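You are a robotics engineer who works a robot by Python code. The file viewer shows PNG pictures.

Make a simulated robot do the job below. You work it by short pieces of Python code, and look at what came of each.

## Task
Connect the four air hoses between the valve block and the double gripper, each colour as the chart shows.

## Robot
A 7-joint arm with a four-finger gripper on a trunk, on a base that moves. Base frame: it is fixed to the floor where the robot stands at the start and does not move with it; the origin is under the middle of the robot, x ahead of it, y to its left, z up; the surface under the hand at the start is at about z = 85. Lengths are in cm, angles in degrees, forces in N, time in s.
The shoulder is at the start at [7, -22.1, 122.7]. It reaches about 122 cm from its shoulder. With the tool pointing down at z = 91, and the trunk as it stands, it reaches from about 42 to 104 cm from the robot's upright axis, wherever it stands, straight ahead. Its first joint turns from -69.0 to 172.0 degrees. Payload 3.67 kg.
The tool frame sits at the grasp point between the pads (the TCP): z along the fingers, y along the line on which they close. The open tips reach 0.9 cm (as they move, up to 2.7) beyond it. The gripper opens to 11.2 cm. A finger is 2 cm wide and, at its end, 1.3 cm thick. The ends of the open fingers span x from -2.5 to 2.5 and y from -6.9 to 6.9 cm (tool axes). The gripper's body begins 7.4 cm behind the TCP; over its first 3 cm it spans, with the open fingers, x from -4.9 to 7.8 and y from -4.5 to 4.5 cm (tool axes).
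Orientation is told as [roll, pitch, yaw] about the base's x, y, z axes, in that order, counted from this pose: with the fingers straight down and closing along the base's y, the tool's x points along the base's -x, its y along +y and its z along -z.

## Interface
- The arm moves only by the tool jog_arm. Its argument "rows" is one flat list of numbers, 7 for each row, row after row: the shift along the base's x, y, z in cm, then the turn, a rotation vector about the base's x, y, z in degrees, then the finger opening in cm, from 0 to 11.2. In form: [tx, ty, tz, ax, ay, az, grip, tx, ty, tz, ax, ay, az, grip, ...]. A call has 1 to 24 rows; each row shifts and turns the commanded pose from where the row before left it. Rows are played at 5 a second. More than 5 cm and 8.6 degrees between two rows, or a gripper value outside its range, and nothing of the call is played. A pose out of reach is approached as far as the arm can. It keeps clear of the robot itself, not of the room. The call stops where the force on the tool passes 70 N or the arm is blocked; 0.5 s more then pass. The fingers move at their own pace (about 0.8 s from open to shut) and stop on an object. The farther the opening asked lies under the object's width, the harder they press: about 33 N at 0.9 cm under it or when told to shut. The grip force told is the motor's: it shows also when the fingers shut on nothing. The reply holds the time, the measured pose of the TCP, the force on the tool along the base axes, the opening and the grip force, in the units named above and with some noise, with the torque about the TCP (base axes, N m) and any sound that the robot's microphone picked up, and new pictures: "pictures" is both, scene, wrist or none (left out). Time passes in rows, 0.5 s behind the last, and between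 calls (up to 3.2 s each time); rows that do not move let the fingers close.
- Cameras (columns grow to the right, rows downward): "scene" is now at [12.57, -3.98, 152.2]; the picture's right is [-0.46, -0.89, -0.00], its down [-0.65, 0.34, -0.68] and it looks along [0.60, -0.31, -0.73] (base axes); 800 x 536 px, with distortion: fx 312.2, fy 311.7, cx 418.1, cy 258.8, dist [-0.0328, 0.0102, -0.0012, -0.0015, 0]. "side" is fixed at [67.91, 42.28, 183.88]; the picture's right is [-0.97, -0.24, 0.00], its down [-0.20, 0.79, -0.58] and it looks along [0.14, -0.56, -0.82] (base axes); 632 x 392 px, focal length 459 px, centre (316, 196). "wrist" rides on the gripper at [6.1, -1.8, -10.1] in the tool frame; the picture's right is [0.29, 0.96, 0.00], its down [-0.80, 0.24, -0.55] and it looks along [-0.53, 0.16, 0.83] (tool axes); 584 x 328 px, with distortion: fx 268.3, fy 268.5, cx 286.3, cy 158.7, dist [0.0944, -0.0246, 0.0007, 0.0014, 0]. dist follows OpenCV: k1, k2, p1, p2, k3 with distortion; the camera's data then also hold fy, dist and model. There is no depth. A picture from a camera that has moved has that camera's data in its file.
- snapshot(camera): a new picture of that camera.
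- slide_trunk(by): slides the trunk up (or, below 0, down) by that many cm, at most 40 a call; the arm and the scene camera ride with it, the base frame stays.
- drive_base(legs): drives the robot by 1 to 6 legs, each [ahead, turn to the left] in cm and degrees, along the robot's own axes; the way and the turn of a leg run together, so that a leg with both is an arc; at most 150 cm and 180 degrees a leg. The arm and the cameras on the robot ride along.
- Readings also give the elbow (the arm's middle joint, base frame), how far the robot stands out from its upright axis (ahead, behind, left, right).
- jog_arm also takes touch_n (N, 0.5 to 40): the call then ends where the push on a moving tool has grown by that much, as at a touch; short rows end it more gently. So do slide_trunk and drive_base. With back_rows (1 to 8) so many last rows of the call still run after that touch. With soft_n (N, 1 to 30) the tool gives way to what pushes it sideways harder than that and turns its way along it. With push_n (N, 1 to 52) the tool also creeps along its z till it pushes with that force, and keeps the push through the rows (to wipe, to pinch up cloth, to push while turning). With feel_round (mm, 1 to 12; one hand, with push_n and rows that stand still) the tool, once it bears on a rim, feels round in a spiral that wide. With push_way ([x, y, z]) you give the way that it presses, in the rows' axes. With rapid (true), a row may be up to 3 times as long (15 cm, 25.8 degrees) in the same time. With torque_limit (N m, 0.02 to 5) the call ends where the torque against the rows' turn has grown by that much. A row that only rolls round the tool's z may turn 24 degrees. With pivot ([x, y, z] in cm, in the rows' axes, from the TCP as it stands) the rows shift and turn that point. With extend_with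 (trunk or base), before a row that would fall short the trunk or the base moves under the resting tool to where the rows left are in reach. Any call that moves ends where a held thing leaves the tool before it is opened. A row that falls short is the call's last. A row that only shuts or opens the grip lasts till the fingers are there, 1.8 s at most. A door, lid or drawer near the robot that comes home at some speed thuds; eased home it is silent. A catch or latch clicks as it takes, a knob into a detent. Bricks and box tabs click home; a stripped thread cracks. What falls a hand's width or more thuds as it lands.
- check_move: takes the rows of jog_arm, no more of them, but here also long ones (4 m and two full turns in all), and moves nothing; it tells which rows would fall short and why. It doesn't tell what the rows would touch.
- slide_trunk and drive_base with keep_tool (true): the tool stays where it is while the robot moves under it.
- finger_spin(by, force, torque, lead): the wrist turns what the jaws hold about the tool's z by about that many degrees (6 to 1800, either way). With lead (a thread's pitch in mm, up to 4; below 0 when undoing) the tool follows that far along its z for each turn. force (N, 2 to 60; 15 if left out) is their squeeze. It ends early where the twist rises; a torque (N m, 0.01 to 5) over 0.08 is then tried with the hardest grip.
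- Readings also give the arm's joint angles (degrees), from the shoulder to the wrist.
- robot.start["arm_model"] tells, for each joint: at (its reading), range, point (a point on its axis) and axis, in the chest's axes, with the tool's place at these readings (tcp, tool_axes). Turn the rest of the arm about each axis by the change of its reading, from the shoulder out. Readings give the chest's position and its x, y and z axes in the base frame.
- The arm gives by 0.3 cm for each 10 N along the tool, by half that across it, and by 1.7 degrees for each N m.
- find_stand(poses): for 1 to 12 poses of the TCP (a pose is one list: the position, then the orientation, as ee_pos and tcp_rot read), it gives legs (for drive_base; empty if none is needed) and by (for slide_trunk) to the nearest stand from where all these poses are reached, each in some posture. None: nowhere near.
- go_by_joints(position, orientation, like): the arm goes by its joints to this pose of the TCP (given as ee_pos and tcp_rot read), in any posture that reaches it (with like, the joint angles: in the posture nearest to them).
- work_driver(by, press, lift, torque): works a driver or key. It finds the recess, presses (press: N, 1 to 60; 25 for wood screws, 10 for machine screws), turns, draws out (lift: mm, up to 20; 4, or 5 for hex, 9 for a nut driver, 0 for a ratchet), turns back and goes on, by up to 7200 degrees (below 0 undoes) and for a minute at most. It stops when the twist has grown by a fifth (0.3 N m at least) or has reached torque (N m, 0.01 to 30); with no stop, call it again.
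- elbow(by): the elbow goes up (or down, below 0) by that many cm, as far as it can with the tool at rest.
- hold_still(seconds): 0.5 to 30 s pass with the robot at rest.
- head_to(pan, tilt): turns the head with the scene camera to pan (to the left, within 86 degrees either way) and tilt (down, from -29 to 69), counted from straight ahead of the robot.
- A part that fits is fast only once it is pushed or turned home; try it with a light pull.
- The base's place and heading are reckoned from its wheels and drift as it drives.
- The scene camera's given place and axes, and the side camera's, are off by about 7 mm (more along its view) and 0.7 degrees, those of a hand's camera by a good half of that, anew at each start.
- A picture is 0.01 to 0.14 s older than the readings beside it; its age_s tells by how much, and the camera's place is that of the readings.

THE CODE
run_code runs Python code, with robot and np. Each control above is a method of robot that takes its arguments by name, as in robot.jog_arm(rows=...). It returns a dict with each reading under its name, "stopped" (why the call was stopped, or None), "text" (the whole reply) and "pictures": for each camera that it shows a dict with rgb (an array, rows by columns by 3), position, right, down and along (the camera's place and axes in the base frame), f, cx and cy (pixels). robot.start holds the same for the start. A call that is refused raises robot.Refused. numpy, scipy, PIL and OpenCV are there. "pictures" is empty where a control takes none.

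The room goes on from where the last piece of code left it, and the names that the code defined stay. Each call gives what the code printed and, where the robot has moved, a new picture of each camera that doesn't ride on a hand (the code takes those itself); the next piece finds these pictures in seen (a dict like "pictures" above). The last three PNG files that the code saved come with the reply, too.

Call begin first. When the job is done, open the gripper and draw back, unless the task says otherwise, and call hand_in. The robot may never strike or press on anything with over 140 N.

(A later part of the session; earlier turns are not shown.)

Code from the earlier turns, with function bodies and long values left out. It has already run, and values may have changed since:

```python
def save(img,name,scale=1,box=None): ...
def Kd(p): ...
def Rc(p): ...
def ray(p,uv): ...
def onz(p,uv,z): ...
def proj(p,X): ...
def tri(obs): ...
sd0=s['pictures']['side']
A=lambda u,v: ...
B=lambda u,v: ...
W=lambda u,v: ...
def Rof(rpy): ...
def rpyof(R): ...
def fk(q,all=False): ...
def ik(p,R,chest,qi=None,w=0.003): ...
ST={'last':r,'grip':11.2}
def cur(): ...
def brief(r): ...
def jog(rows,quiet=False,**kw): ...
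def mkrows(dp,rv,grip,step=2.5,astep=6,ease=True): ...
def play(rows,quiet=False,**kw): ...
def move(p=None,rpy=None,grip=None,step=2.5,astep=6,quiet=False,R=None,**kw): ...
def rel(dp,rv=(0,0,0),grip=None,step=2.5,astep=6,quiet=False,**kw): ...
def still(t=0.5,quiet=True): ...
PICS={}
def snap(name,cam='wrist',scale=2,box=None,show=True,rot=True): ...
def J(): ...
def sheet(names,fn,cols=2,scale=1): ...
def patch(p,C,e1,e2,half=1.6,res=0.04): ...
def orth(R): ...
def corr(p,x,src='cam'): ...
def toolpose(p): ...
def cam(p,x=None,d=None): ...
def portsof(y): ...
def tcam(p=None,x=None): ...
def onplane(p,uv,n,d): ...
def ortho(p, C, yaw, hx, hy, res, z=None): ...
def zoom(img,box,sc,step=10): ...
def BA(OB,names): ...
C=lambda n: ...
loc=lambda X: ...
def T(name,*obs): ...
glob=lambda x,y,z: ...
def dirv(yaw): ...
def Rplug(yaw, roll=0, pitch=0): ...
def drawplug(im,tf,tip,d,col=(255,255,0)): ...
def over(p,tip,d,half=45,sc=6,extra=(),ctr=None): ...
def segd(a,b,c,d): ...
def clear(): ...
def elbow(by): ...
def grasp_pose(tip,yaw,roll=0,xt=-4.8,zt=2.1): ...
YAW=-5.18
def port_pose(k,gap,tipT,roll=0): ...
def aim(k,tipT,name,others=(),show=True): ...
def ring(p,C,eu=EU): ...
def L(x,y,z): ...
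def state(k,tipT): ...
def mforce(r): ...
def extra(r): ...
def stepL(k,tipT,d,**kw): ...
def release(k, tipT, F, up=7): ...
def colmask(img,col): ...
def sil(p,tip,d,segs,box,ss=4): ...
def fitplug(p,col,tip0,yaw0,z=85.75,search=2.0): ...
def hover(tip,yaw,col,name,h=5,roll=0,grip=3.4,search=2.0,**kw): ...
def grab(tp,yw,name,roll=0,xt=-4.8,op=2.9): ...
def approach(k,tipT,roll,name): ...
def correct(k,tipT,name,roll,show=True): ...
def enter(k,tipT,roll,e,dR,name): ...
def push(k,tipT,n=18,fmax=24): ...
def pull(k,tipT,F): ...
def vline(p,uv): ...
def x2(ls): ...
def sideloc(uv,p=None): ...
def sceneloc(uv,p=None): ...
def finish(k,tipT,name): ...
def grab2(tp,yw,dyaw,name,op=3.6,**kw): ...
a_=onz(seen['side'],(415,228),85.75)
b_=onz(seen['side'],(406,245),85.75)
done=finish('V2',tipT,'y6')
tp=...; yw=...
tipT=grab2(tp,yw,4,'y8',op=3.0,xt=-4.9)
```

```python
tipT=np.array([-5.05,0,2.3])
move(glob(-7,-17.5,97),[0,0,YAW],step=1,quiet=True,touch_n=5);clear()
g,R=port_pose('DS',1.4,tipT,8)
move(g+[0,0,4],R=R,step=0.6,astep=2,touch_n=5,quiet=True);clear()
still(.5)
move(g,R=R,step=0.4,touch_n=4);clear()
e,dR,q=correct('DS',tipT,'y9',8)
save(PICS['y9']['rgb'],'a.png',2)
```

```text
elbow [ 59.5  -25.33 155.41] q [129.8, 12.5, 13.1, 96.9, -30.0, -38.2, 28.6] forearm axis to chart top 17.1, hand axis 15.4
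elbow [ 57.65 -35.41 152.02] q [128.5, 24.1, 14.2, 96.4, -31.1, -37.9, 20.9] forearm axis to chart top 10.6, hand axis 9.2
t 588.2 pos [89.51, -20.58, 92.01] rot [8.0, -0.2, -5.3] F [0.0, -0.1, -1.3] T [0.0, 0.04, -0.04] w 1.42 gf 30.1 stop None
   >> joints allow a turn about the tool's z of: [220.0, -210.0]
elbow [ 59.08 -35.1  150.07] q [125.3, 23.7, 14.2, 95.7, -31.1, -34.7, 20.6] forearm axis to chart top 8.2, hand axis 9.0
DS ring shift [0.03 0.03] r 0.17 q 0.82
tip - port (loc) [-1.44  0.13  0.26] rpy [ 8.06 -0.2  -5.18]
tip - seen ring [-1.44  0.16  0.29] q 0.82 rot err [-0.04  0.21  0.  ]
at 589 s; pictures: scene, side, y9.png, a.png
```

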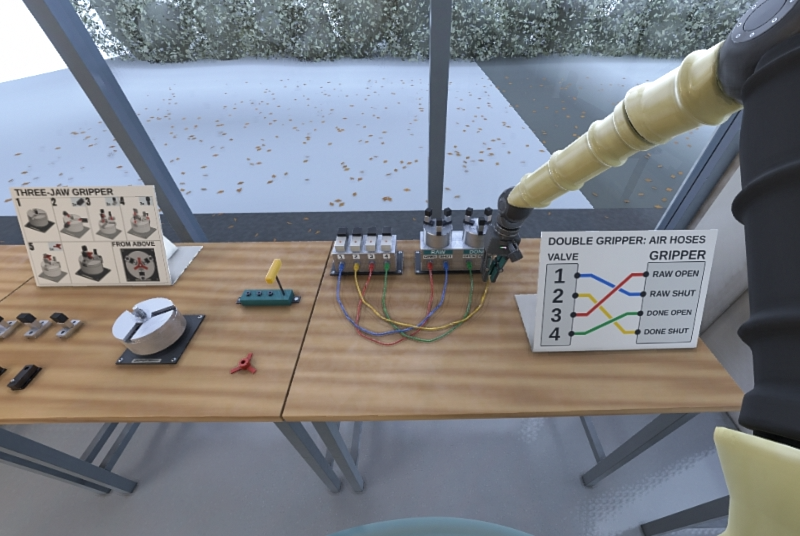

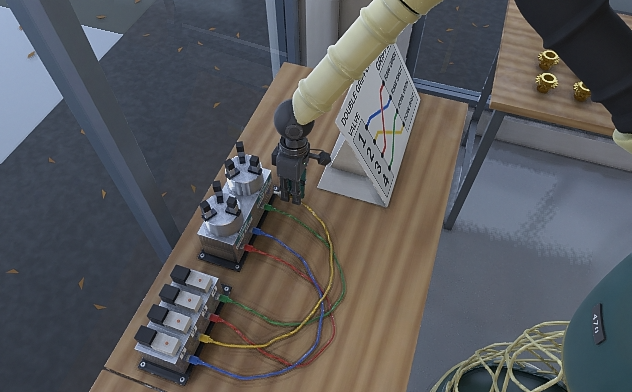

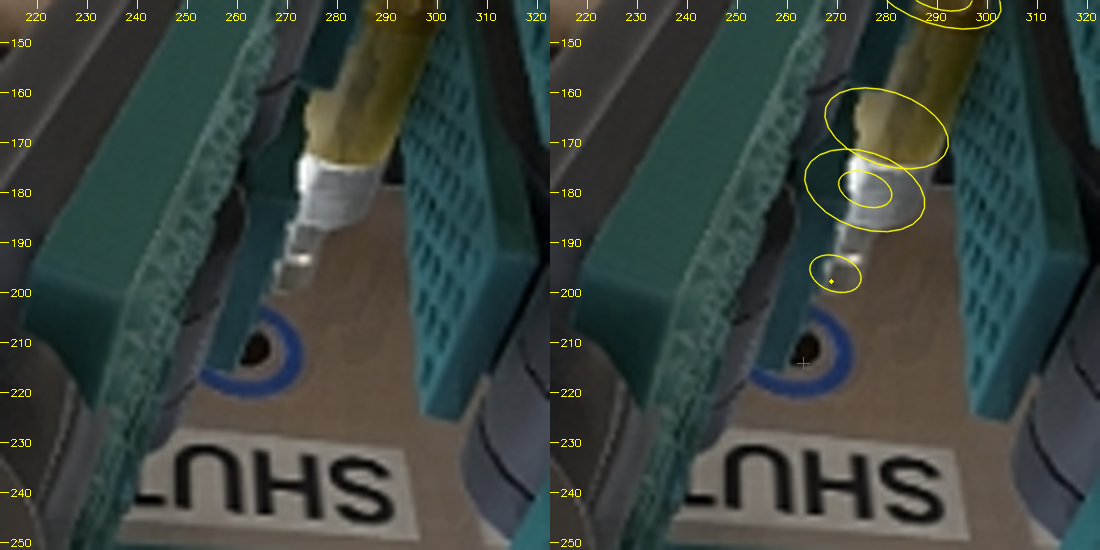

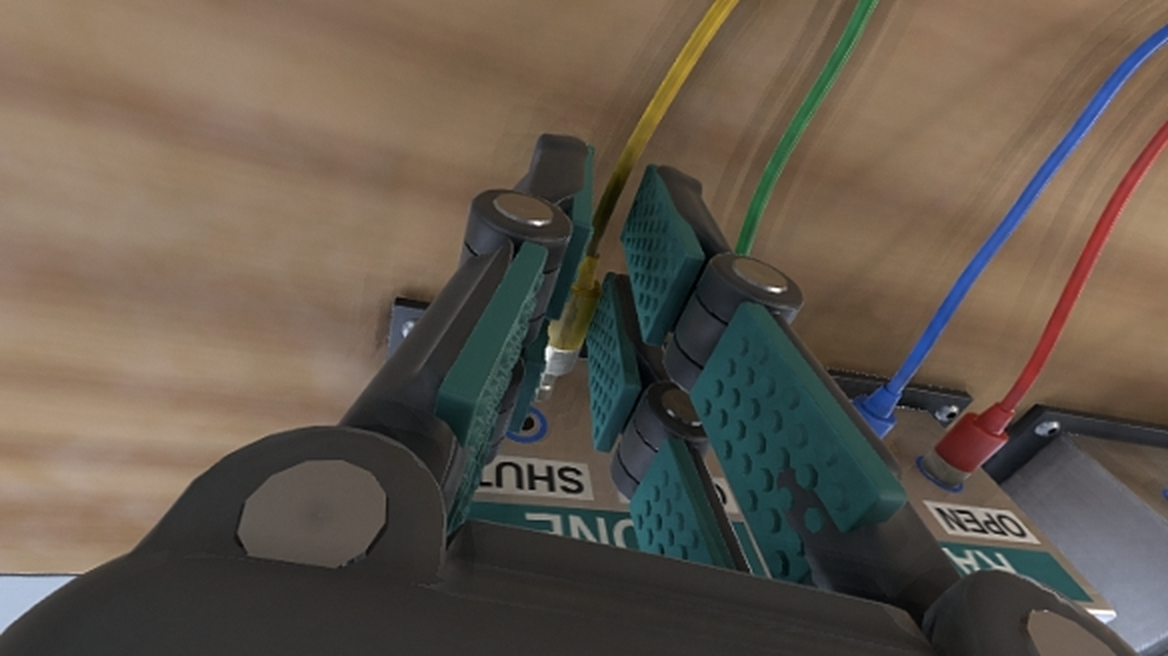

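```python
o=enter('DS',tipT,8,e,dR,'y10');clear()
```

```text
DS ring shift [ 0.11 -0.09] r 0.16 q 0.81
tip - port (loc) [-0.73 -0.08  0.02] rpy [ 8.11 -0.18 -5.2 ]
tip - seen ring [-0.73  0.03 -0.06] q 0.81 rot err [-0.09  0.19  0.02]
t 593.6 pos [91.09, -21.01, 91.8] rot [8.0, -0.3, -5.1] F [-0.1, 1.5, 1.1] T [0.0, -0.04, 0.02] w 1.42 gf 29.8 stop stopped in row 11: the force on the tool changed by as much as was asked; the commanded pose now lies on the row's line, as far along as the tool got
   >> joints allow a turn about the tool's z of: [220.0, -210.0]
   >> stopped in row 11: the force on the tool changed by as much as was asked; the commanded pose now lies on the row's line, as far along as the tool got
   depth/lat/z [ 0.23 -0.07  0.01] ['mean force: [0.59, 1.36, 0.89]'] T [0.03, -0.06, 0.09] w 1.42 rot [8.0, -0.3, -5.1]
DS ring shift [0.13 0.02] r 0.15 q 0.74
tip - port (loc) [ 0.2  -0.14  0.03] rpy [ 8.2  -0.12 -4.87]
elbow [ 59.73 -35.   148.81] q [123.7, 23.8, 15.1, 92.8, -30.6, -36.3, 19.2] forearm axis to chart top 9.0, hand axis 10.3
at 595 s; pictures: scene, side, y10.png
```

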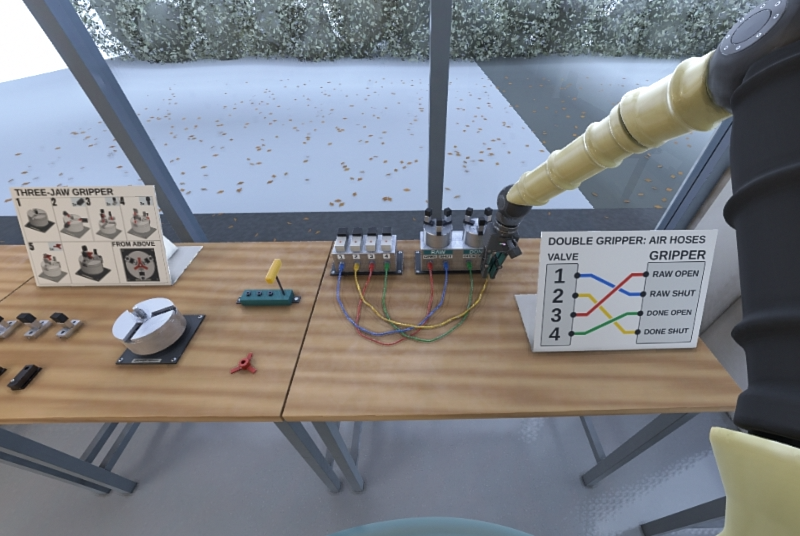

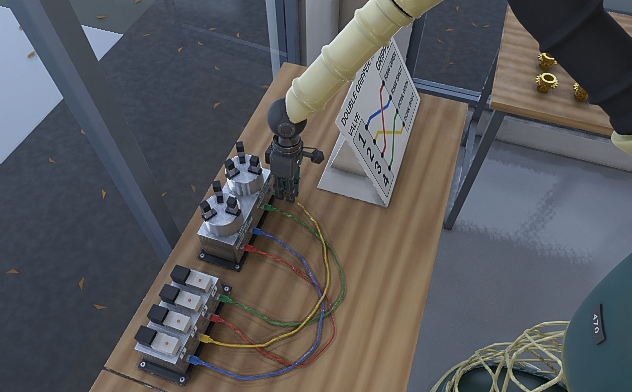

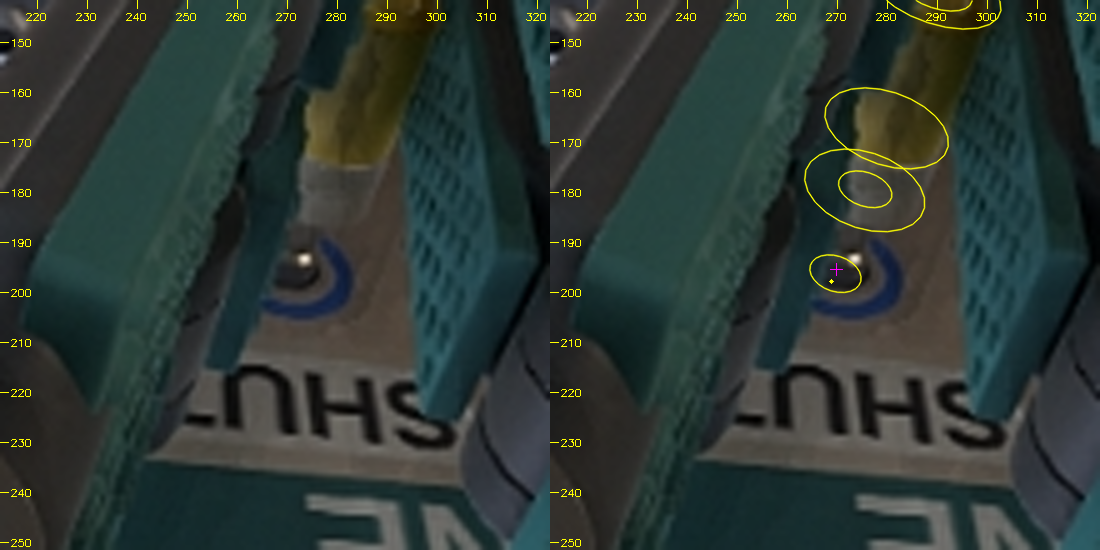

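```python
done=finish('DS',tipT,'y11');clear()
if done:
    move(glob(-8,-14,104),[0,0,-10],step=1,quiet=True);clear()
```

```text
tip [ 0.25 -0.07  0.01] F [-0.4   1.29  0.85] T [0.06, -0.04, 0.06] rot [8.2, -0.1, -4.9] w 1.42 []
tip [ 0.48 -0.06  0.01] F [-1.88  1.69  0.89] T [0.01, -0.01, 0.06] rot [8.2, -0.1, -4.9] w 1.42 []
tip [ 0.51 -0.04  0.  ] F [-2.81  0.18  1.27] T [-0.01, -0.02, 0.01] rot [8.1, 0.0, -5.0] w 1.42 []
tip [ 0.58 -0.02  0.02] F [-4.75 -0.65  1.54] T [-0.01, 0.03, -0.04] rot [8.1, 0.1, -5.1] w 1.42 []
tip [ 0.53 -0.08  0.03] F [-6.09  0.62  1.58] T [0.02, 0.08, 0.02] rot [8.1, 0.1, -4.9] w 1.42 []
tip [ 0.98  0.06 -0.  ] F [-4.3  -0.6   1.43] T [0.0, 0.02, -0.03] rot [8.0, 0.2, -5.1] w 1.42 []
tip [1.02 0.07 0.01] F [-5.79 -1.28 -0.57] T [0.02, 0.15, -0.01] rot [8.1, 0.4, -5.0] w 1.42 []
tip [ 0.94  0.03 -0.04] F [-7.43  0.24 -0.53] T [0.04, 0.17, 0.06] rot [8.2, 0.5, -4.9] w 1.42 []
tip [ 1.06  0.01 -0.05] F [-9.78 -1.21  1.08] T [0.01, 0.16, -0.03] rot [8.1, 0.4, -5.0] w 1.42 []
tip [ 1.14 -0.14 -0.03] F [-13.81   0.53   1.39] T [0.03, 0.26, 0.05] rot [8.2, 0.6, -4.9] w 1.42 []
tip [ 1.38  0.07 -0.05] F [-12.56   0.47   2.45] T [0.07, 0.19, 0.06] rot [8.2, 0.4, -4.9] w 1.42 []
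tip [ 1.61 -0.05 -0.08] F [-11.55   0.9    1.01] T [-0.01, 0.25, 0.06] rot [8.2, 0.5, -4.9] w 1.42 ['heard: snap']
tip [ 1.65 -0.05 -0.07] F [-14.5    0.38   1.5 ] T [0.03, 0.29, 0.07] rot [8.2, 0.5, -4.9] w 1.42 []
tip [ 1.66 -0.05 -0.09] F [-18.28  -0.18   3.68] T [0.06, 0.23, 0.04] rot [8.2, 0.5, -4.9] w 1.42 []
snapped True
tip [1.52 0.07 0.07] F [-0.33  0.11  1.41] T [0.05, -0.01, -0.02] rot [8.2, -0.2, -5.0] w 1.42 []
tip [1.51 0.07 0.07] F [8.42 1.79 0.56] T [0.0, -0.18, 0.02] rot [8.2, -0.4, -5.0] w 1.42 []
DS ring shift [-0.37 -1.41] r -1.69 q 0.48
tip - port (loc) [1.57 0.06 0.04] rpy [ 8.2  -0.42 -4.93]
tip [1.52 0.08 0.07] F [-9.81 -0.49  2.83] T [-0.03, 0.11, -0.04] rot [8.2, 0.3, -5.0] w 1.42 []
tip [1.52 0.07 0.07] F [-1.75 -1.53  3.1 ] T [-0.04, -0.08, -0.05] rot [8.0, -0.2, -5.1] w 1.42 []
t 615.7 pos [89.95, -21.82, 98.66] rot [8.0, -0.3, -5.1] F [0.1, -0.4, 0.2] T [0.0, -0.04, 0.01] w 2.7 gf 0.0 stop None
   >> joints allow a turn about the tool's z of: [220.0, -210.0]
released
elbow [ 56.43 -36.1  153.38] q [130.7, 25.1, 14.3, 95.8, -30.3, -40.3, 19.6] forearm axis to chart top 12.7, hand axis 9.4
elbow [ 56.45 -23.68 159.26] q [135.7, 10.6, 14.5, 98.2, -26.4, -42.6, 33.5] forearm axis to chart top 23.0, hand axis 17.7
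at 619 s; pictures: scene, side, y11.png
```

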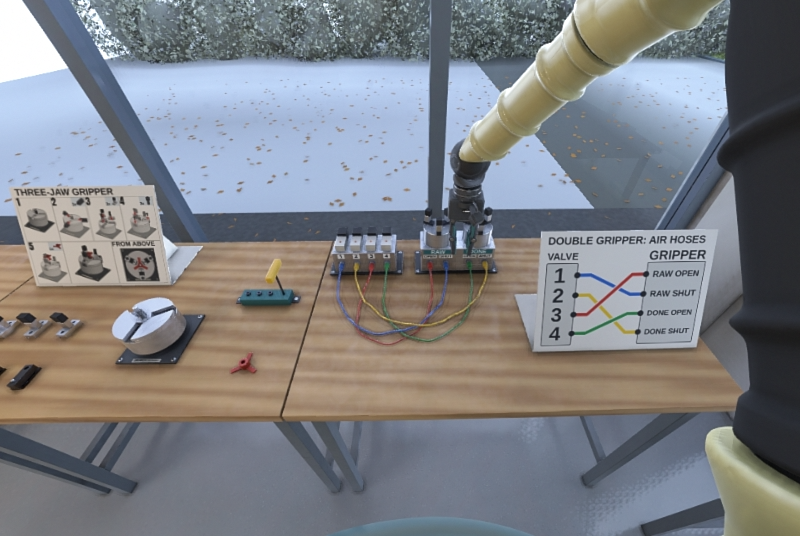

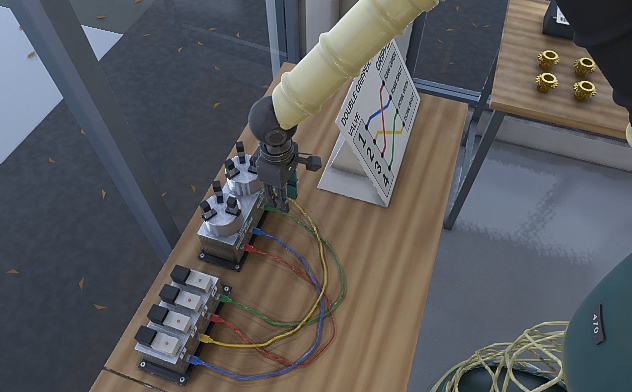

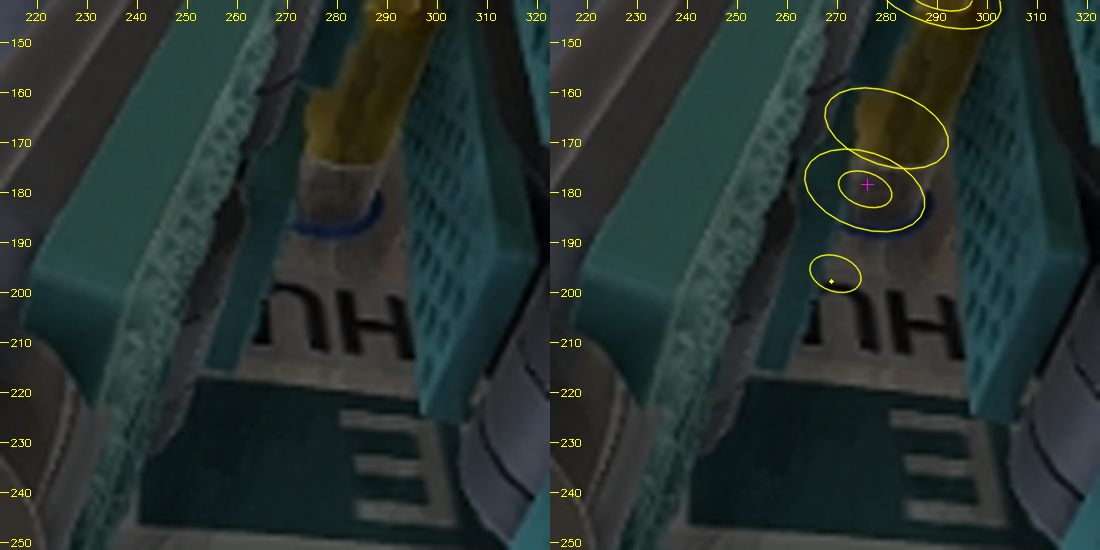

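```python
move([89,-11,100],[0,0,-20],grip=11.2,step=1.2,quiet=True);clear()
a=snap('e1',show=False)
move([91,15,100],[0,0,-20],step=1.5,quiet=True)
b=snap('e2',show=False)
save(np.vstack([np.ascontiguousarray(q['rgb'][::-1,::-1][40:300,130:450]) for q in (b,a)]),'a.png',3)
move([66,-4,125],[0,0,0],step=2);clear()
still(2,False)
sd=snap('e3','side',show=False)
save(np.vstack([sd0['rgb'],sd['rgb']]),'b.png',1.6)
```

```text
elbow [ 58.24 -21.54 157.53] q [132.8, 7.8, 12.1, 97.6, -23.0, -38.5, 41.1] forearm axis to chart top 21.1, hand axis 18.2
t 629.8 pos [65.7, -4.35, 124.96] rot [0.2, 0.2, 0.2] F [0.4, -0.8, 0.4] T [0.03, -0.03, 0.04] w 11.17 gf 0.0 stop None
   >> joints allow a turn about the tool's z of: [140.0, -250.0]
elbow [ 32.79 -26.81 173.81] q [167.1, 14.8, 23.8, 123.8, -23.2, -52.3, 35.7] forearm axis to chart top 44.9, hand axis 30.5
t 631.8 pos [65.73, -4.33, 124.94] rot [0.1, 0.2, 0.2] F [0.1, -0.3, 0.0] T [0.0, -0.02, -0.02] w 11.17 gf 0.1 stop None
   >> mean force: [-0.03, 0.08, 0.02]
at 632 s; pictures: scene, side, a.png, b.png
```

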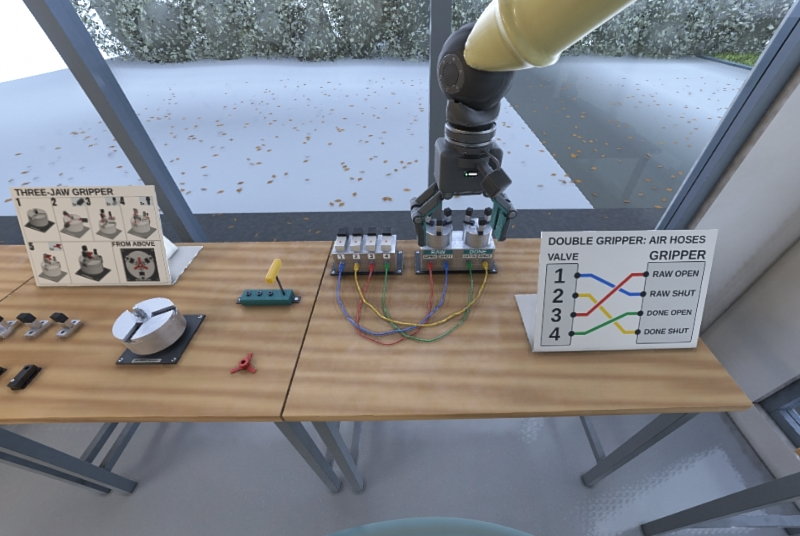

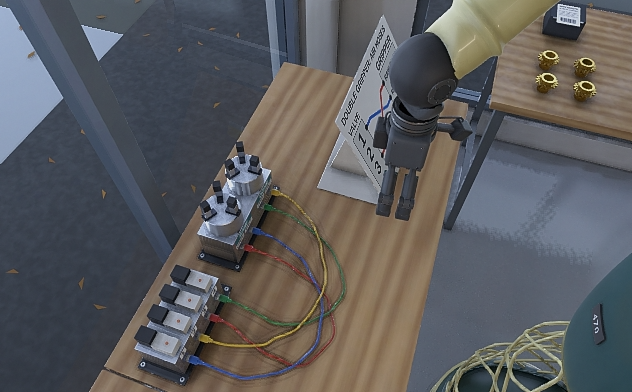

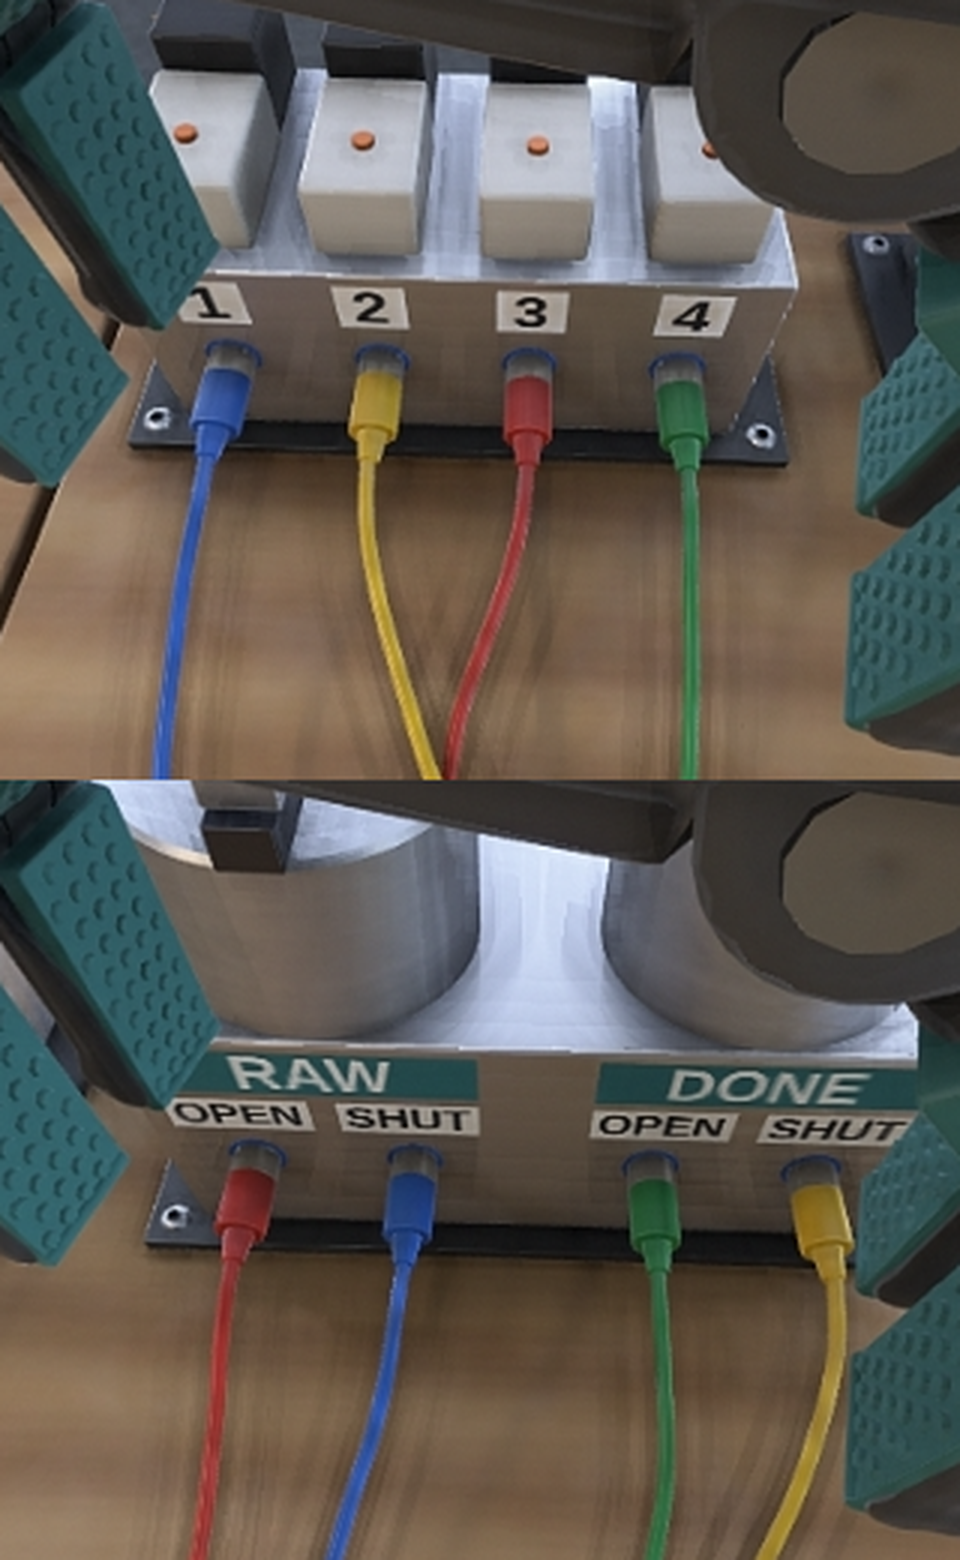

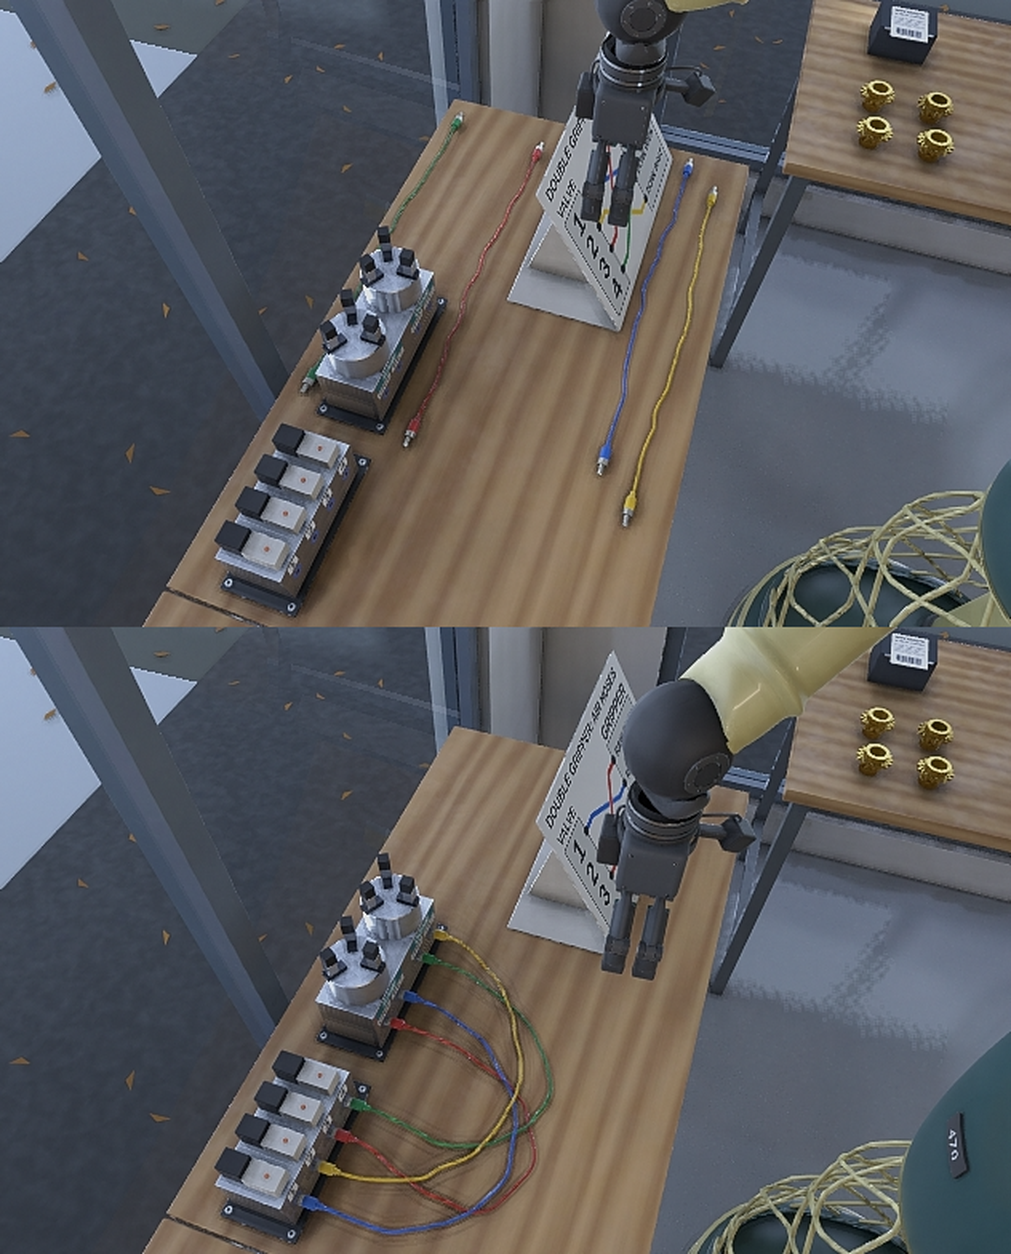

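Request:
hand_in()

```text
Handed in.
```

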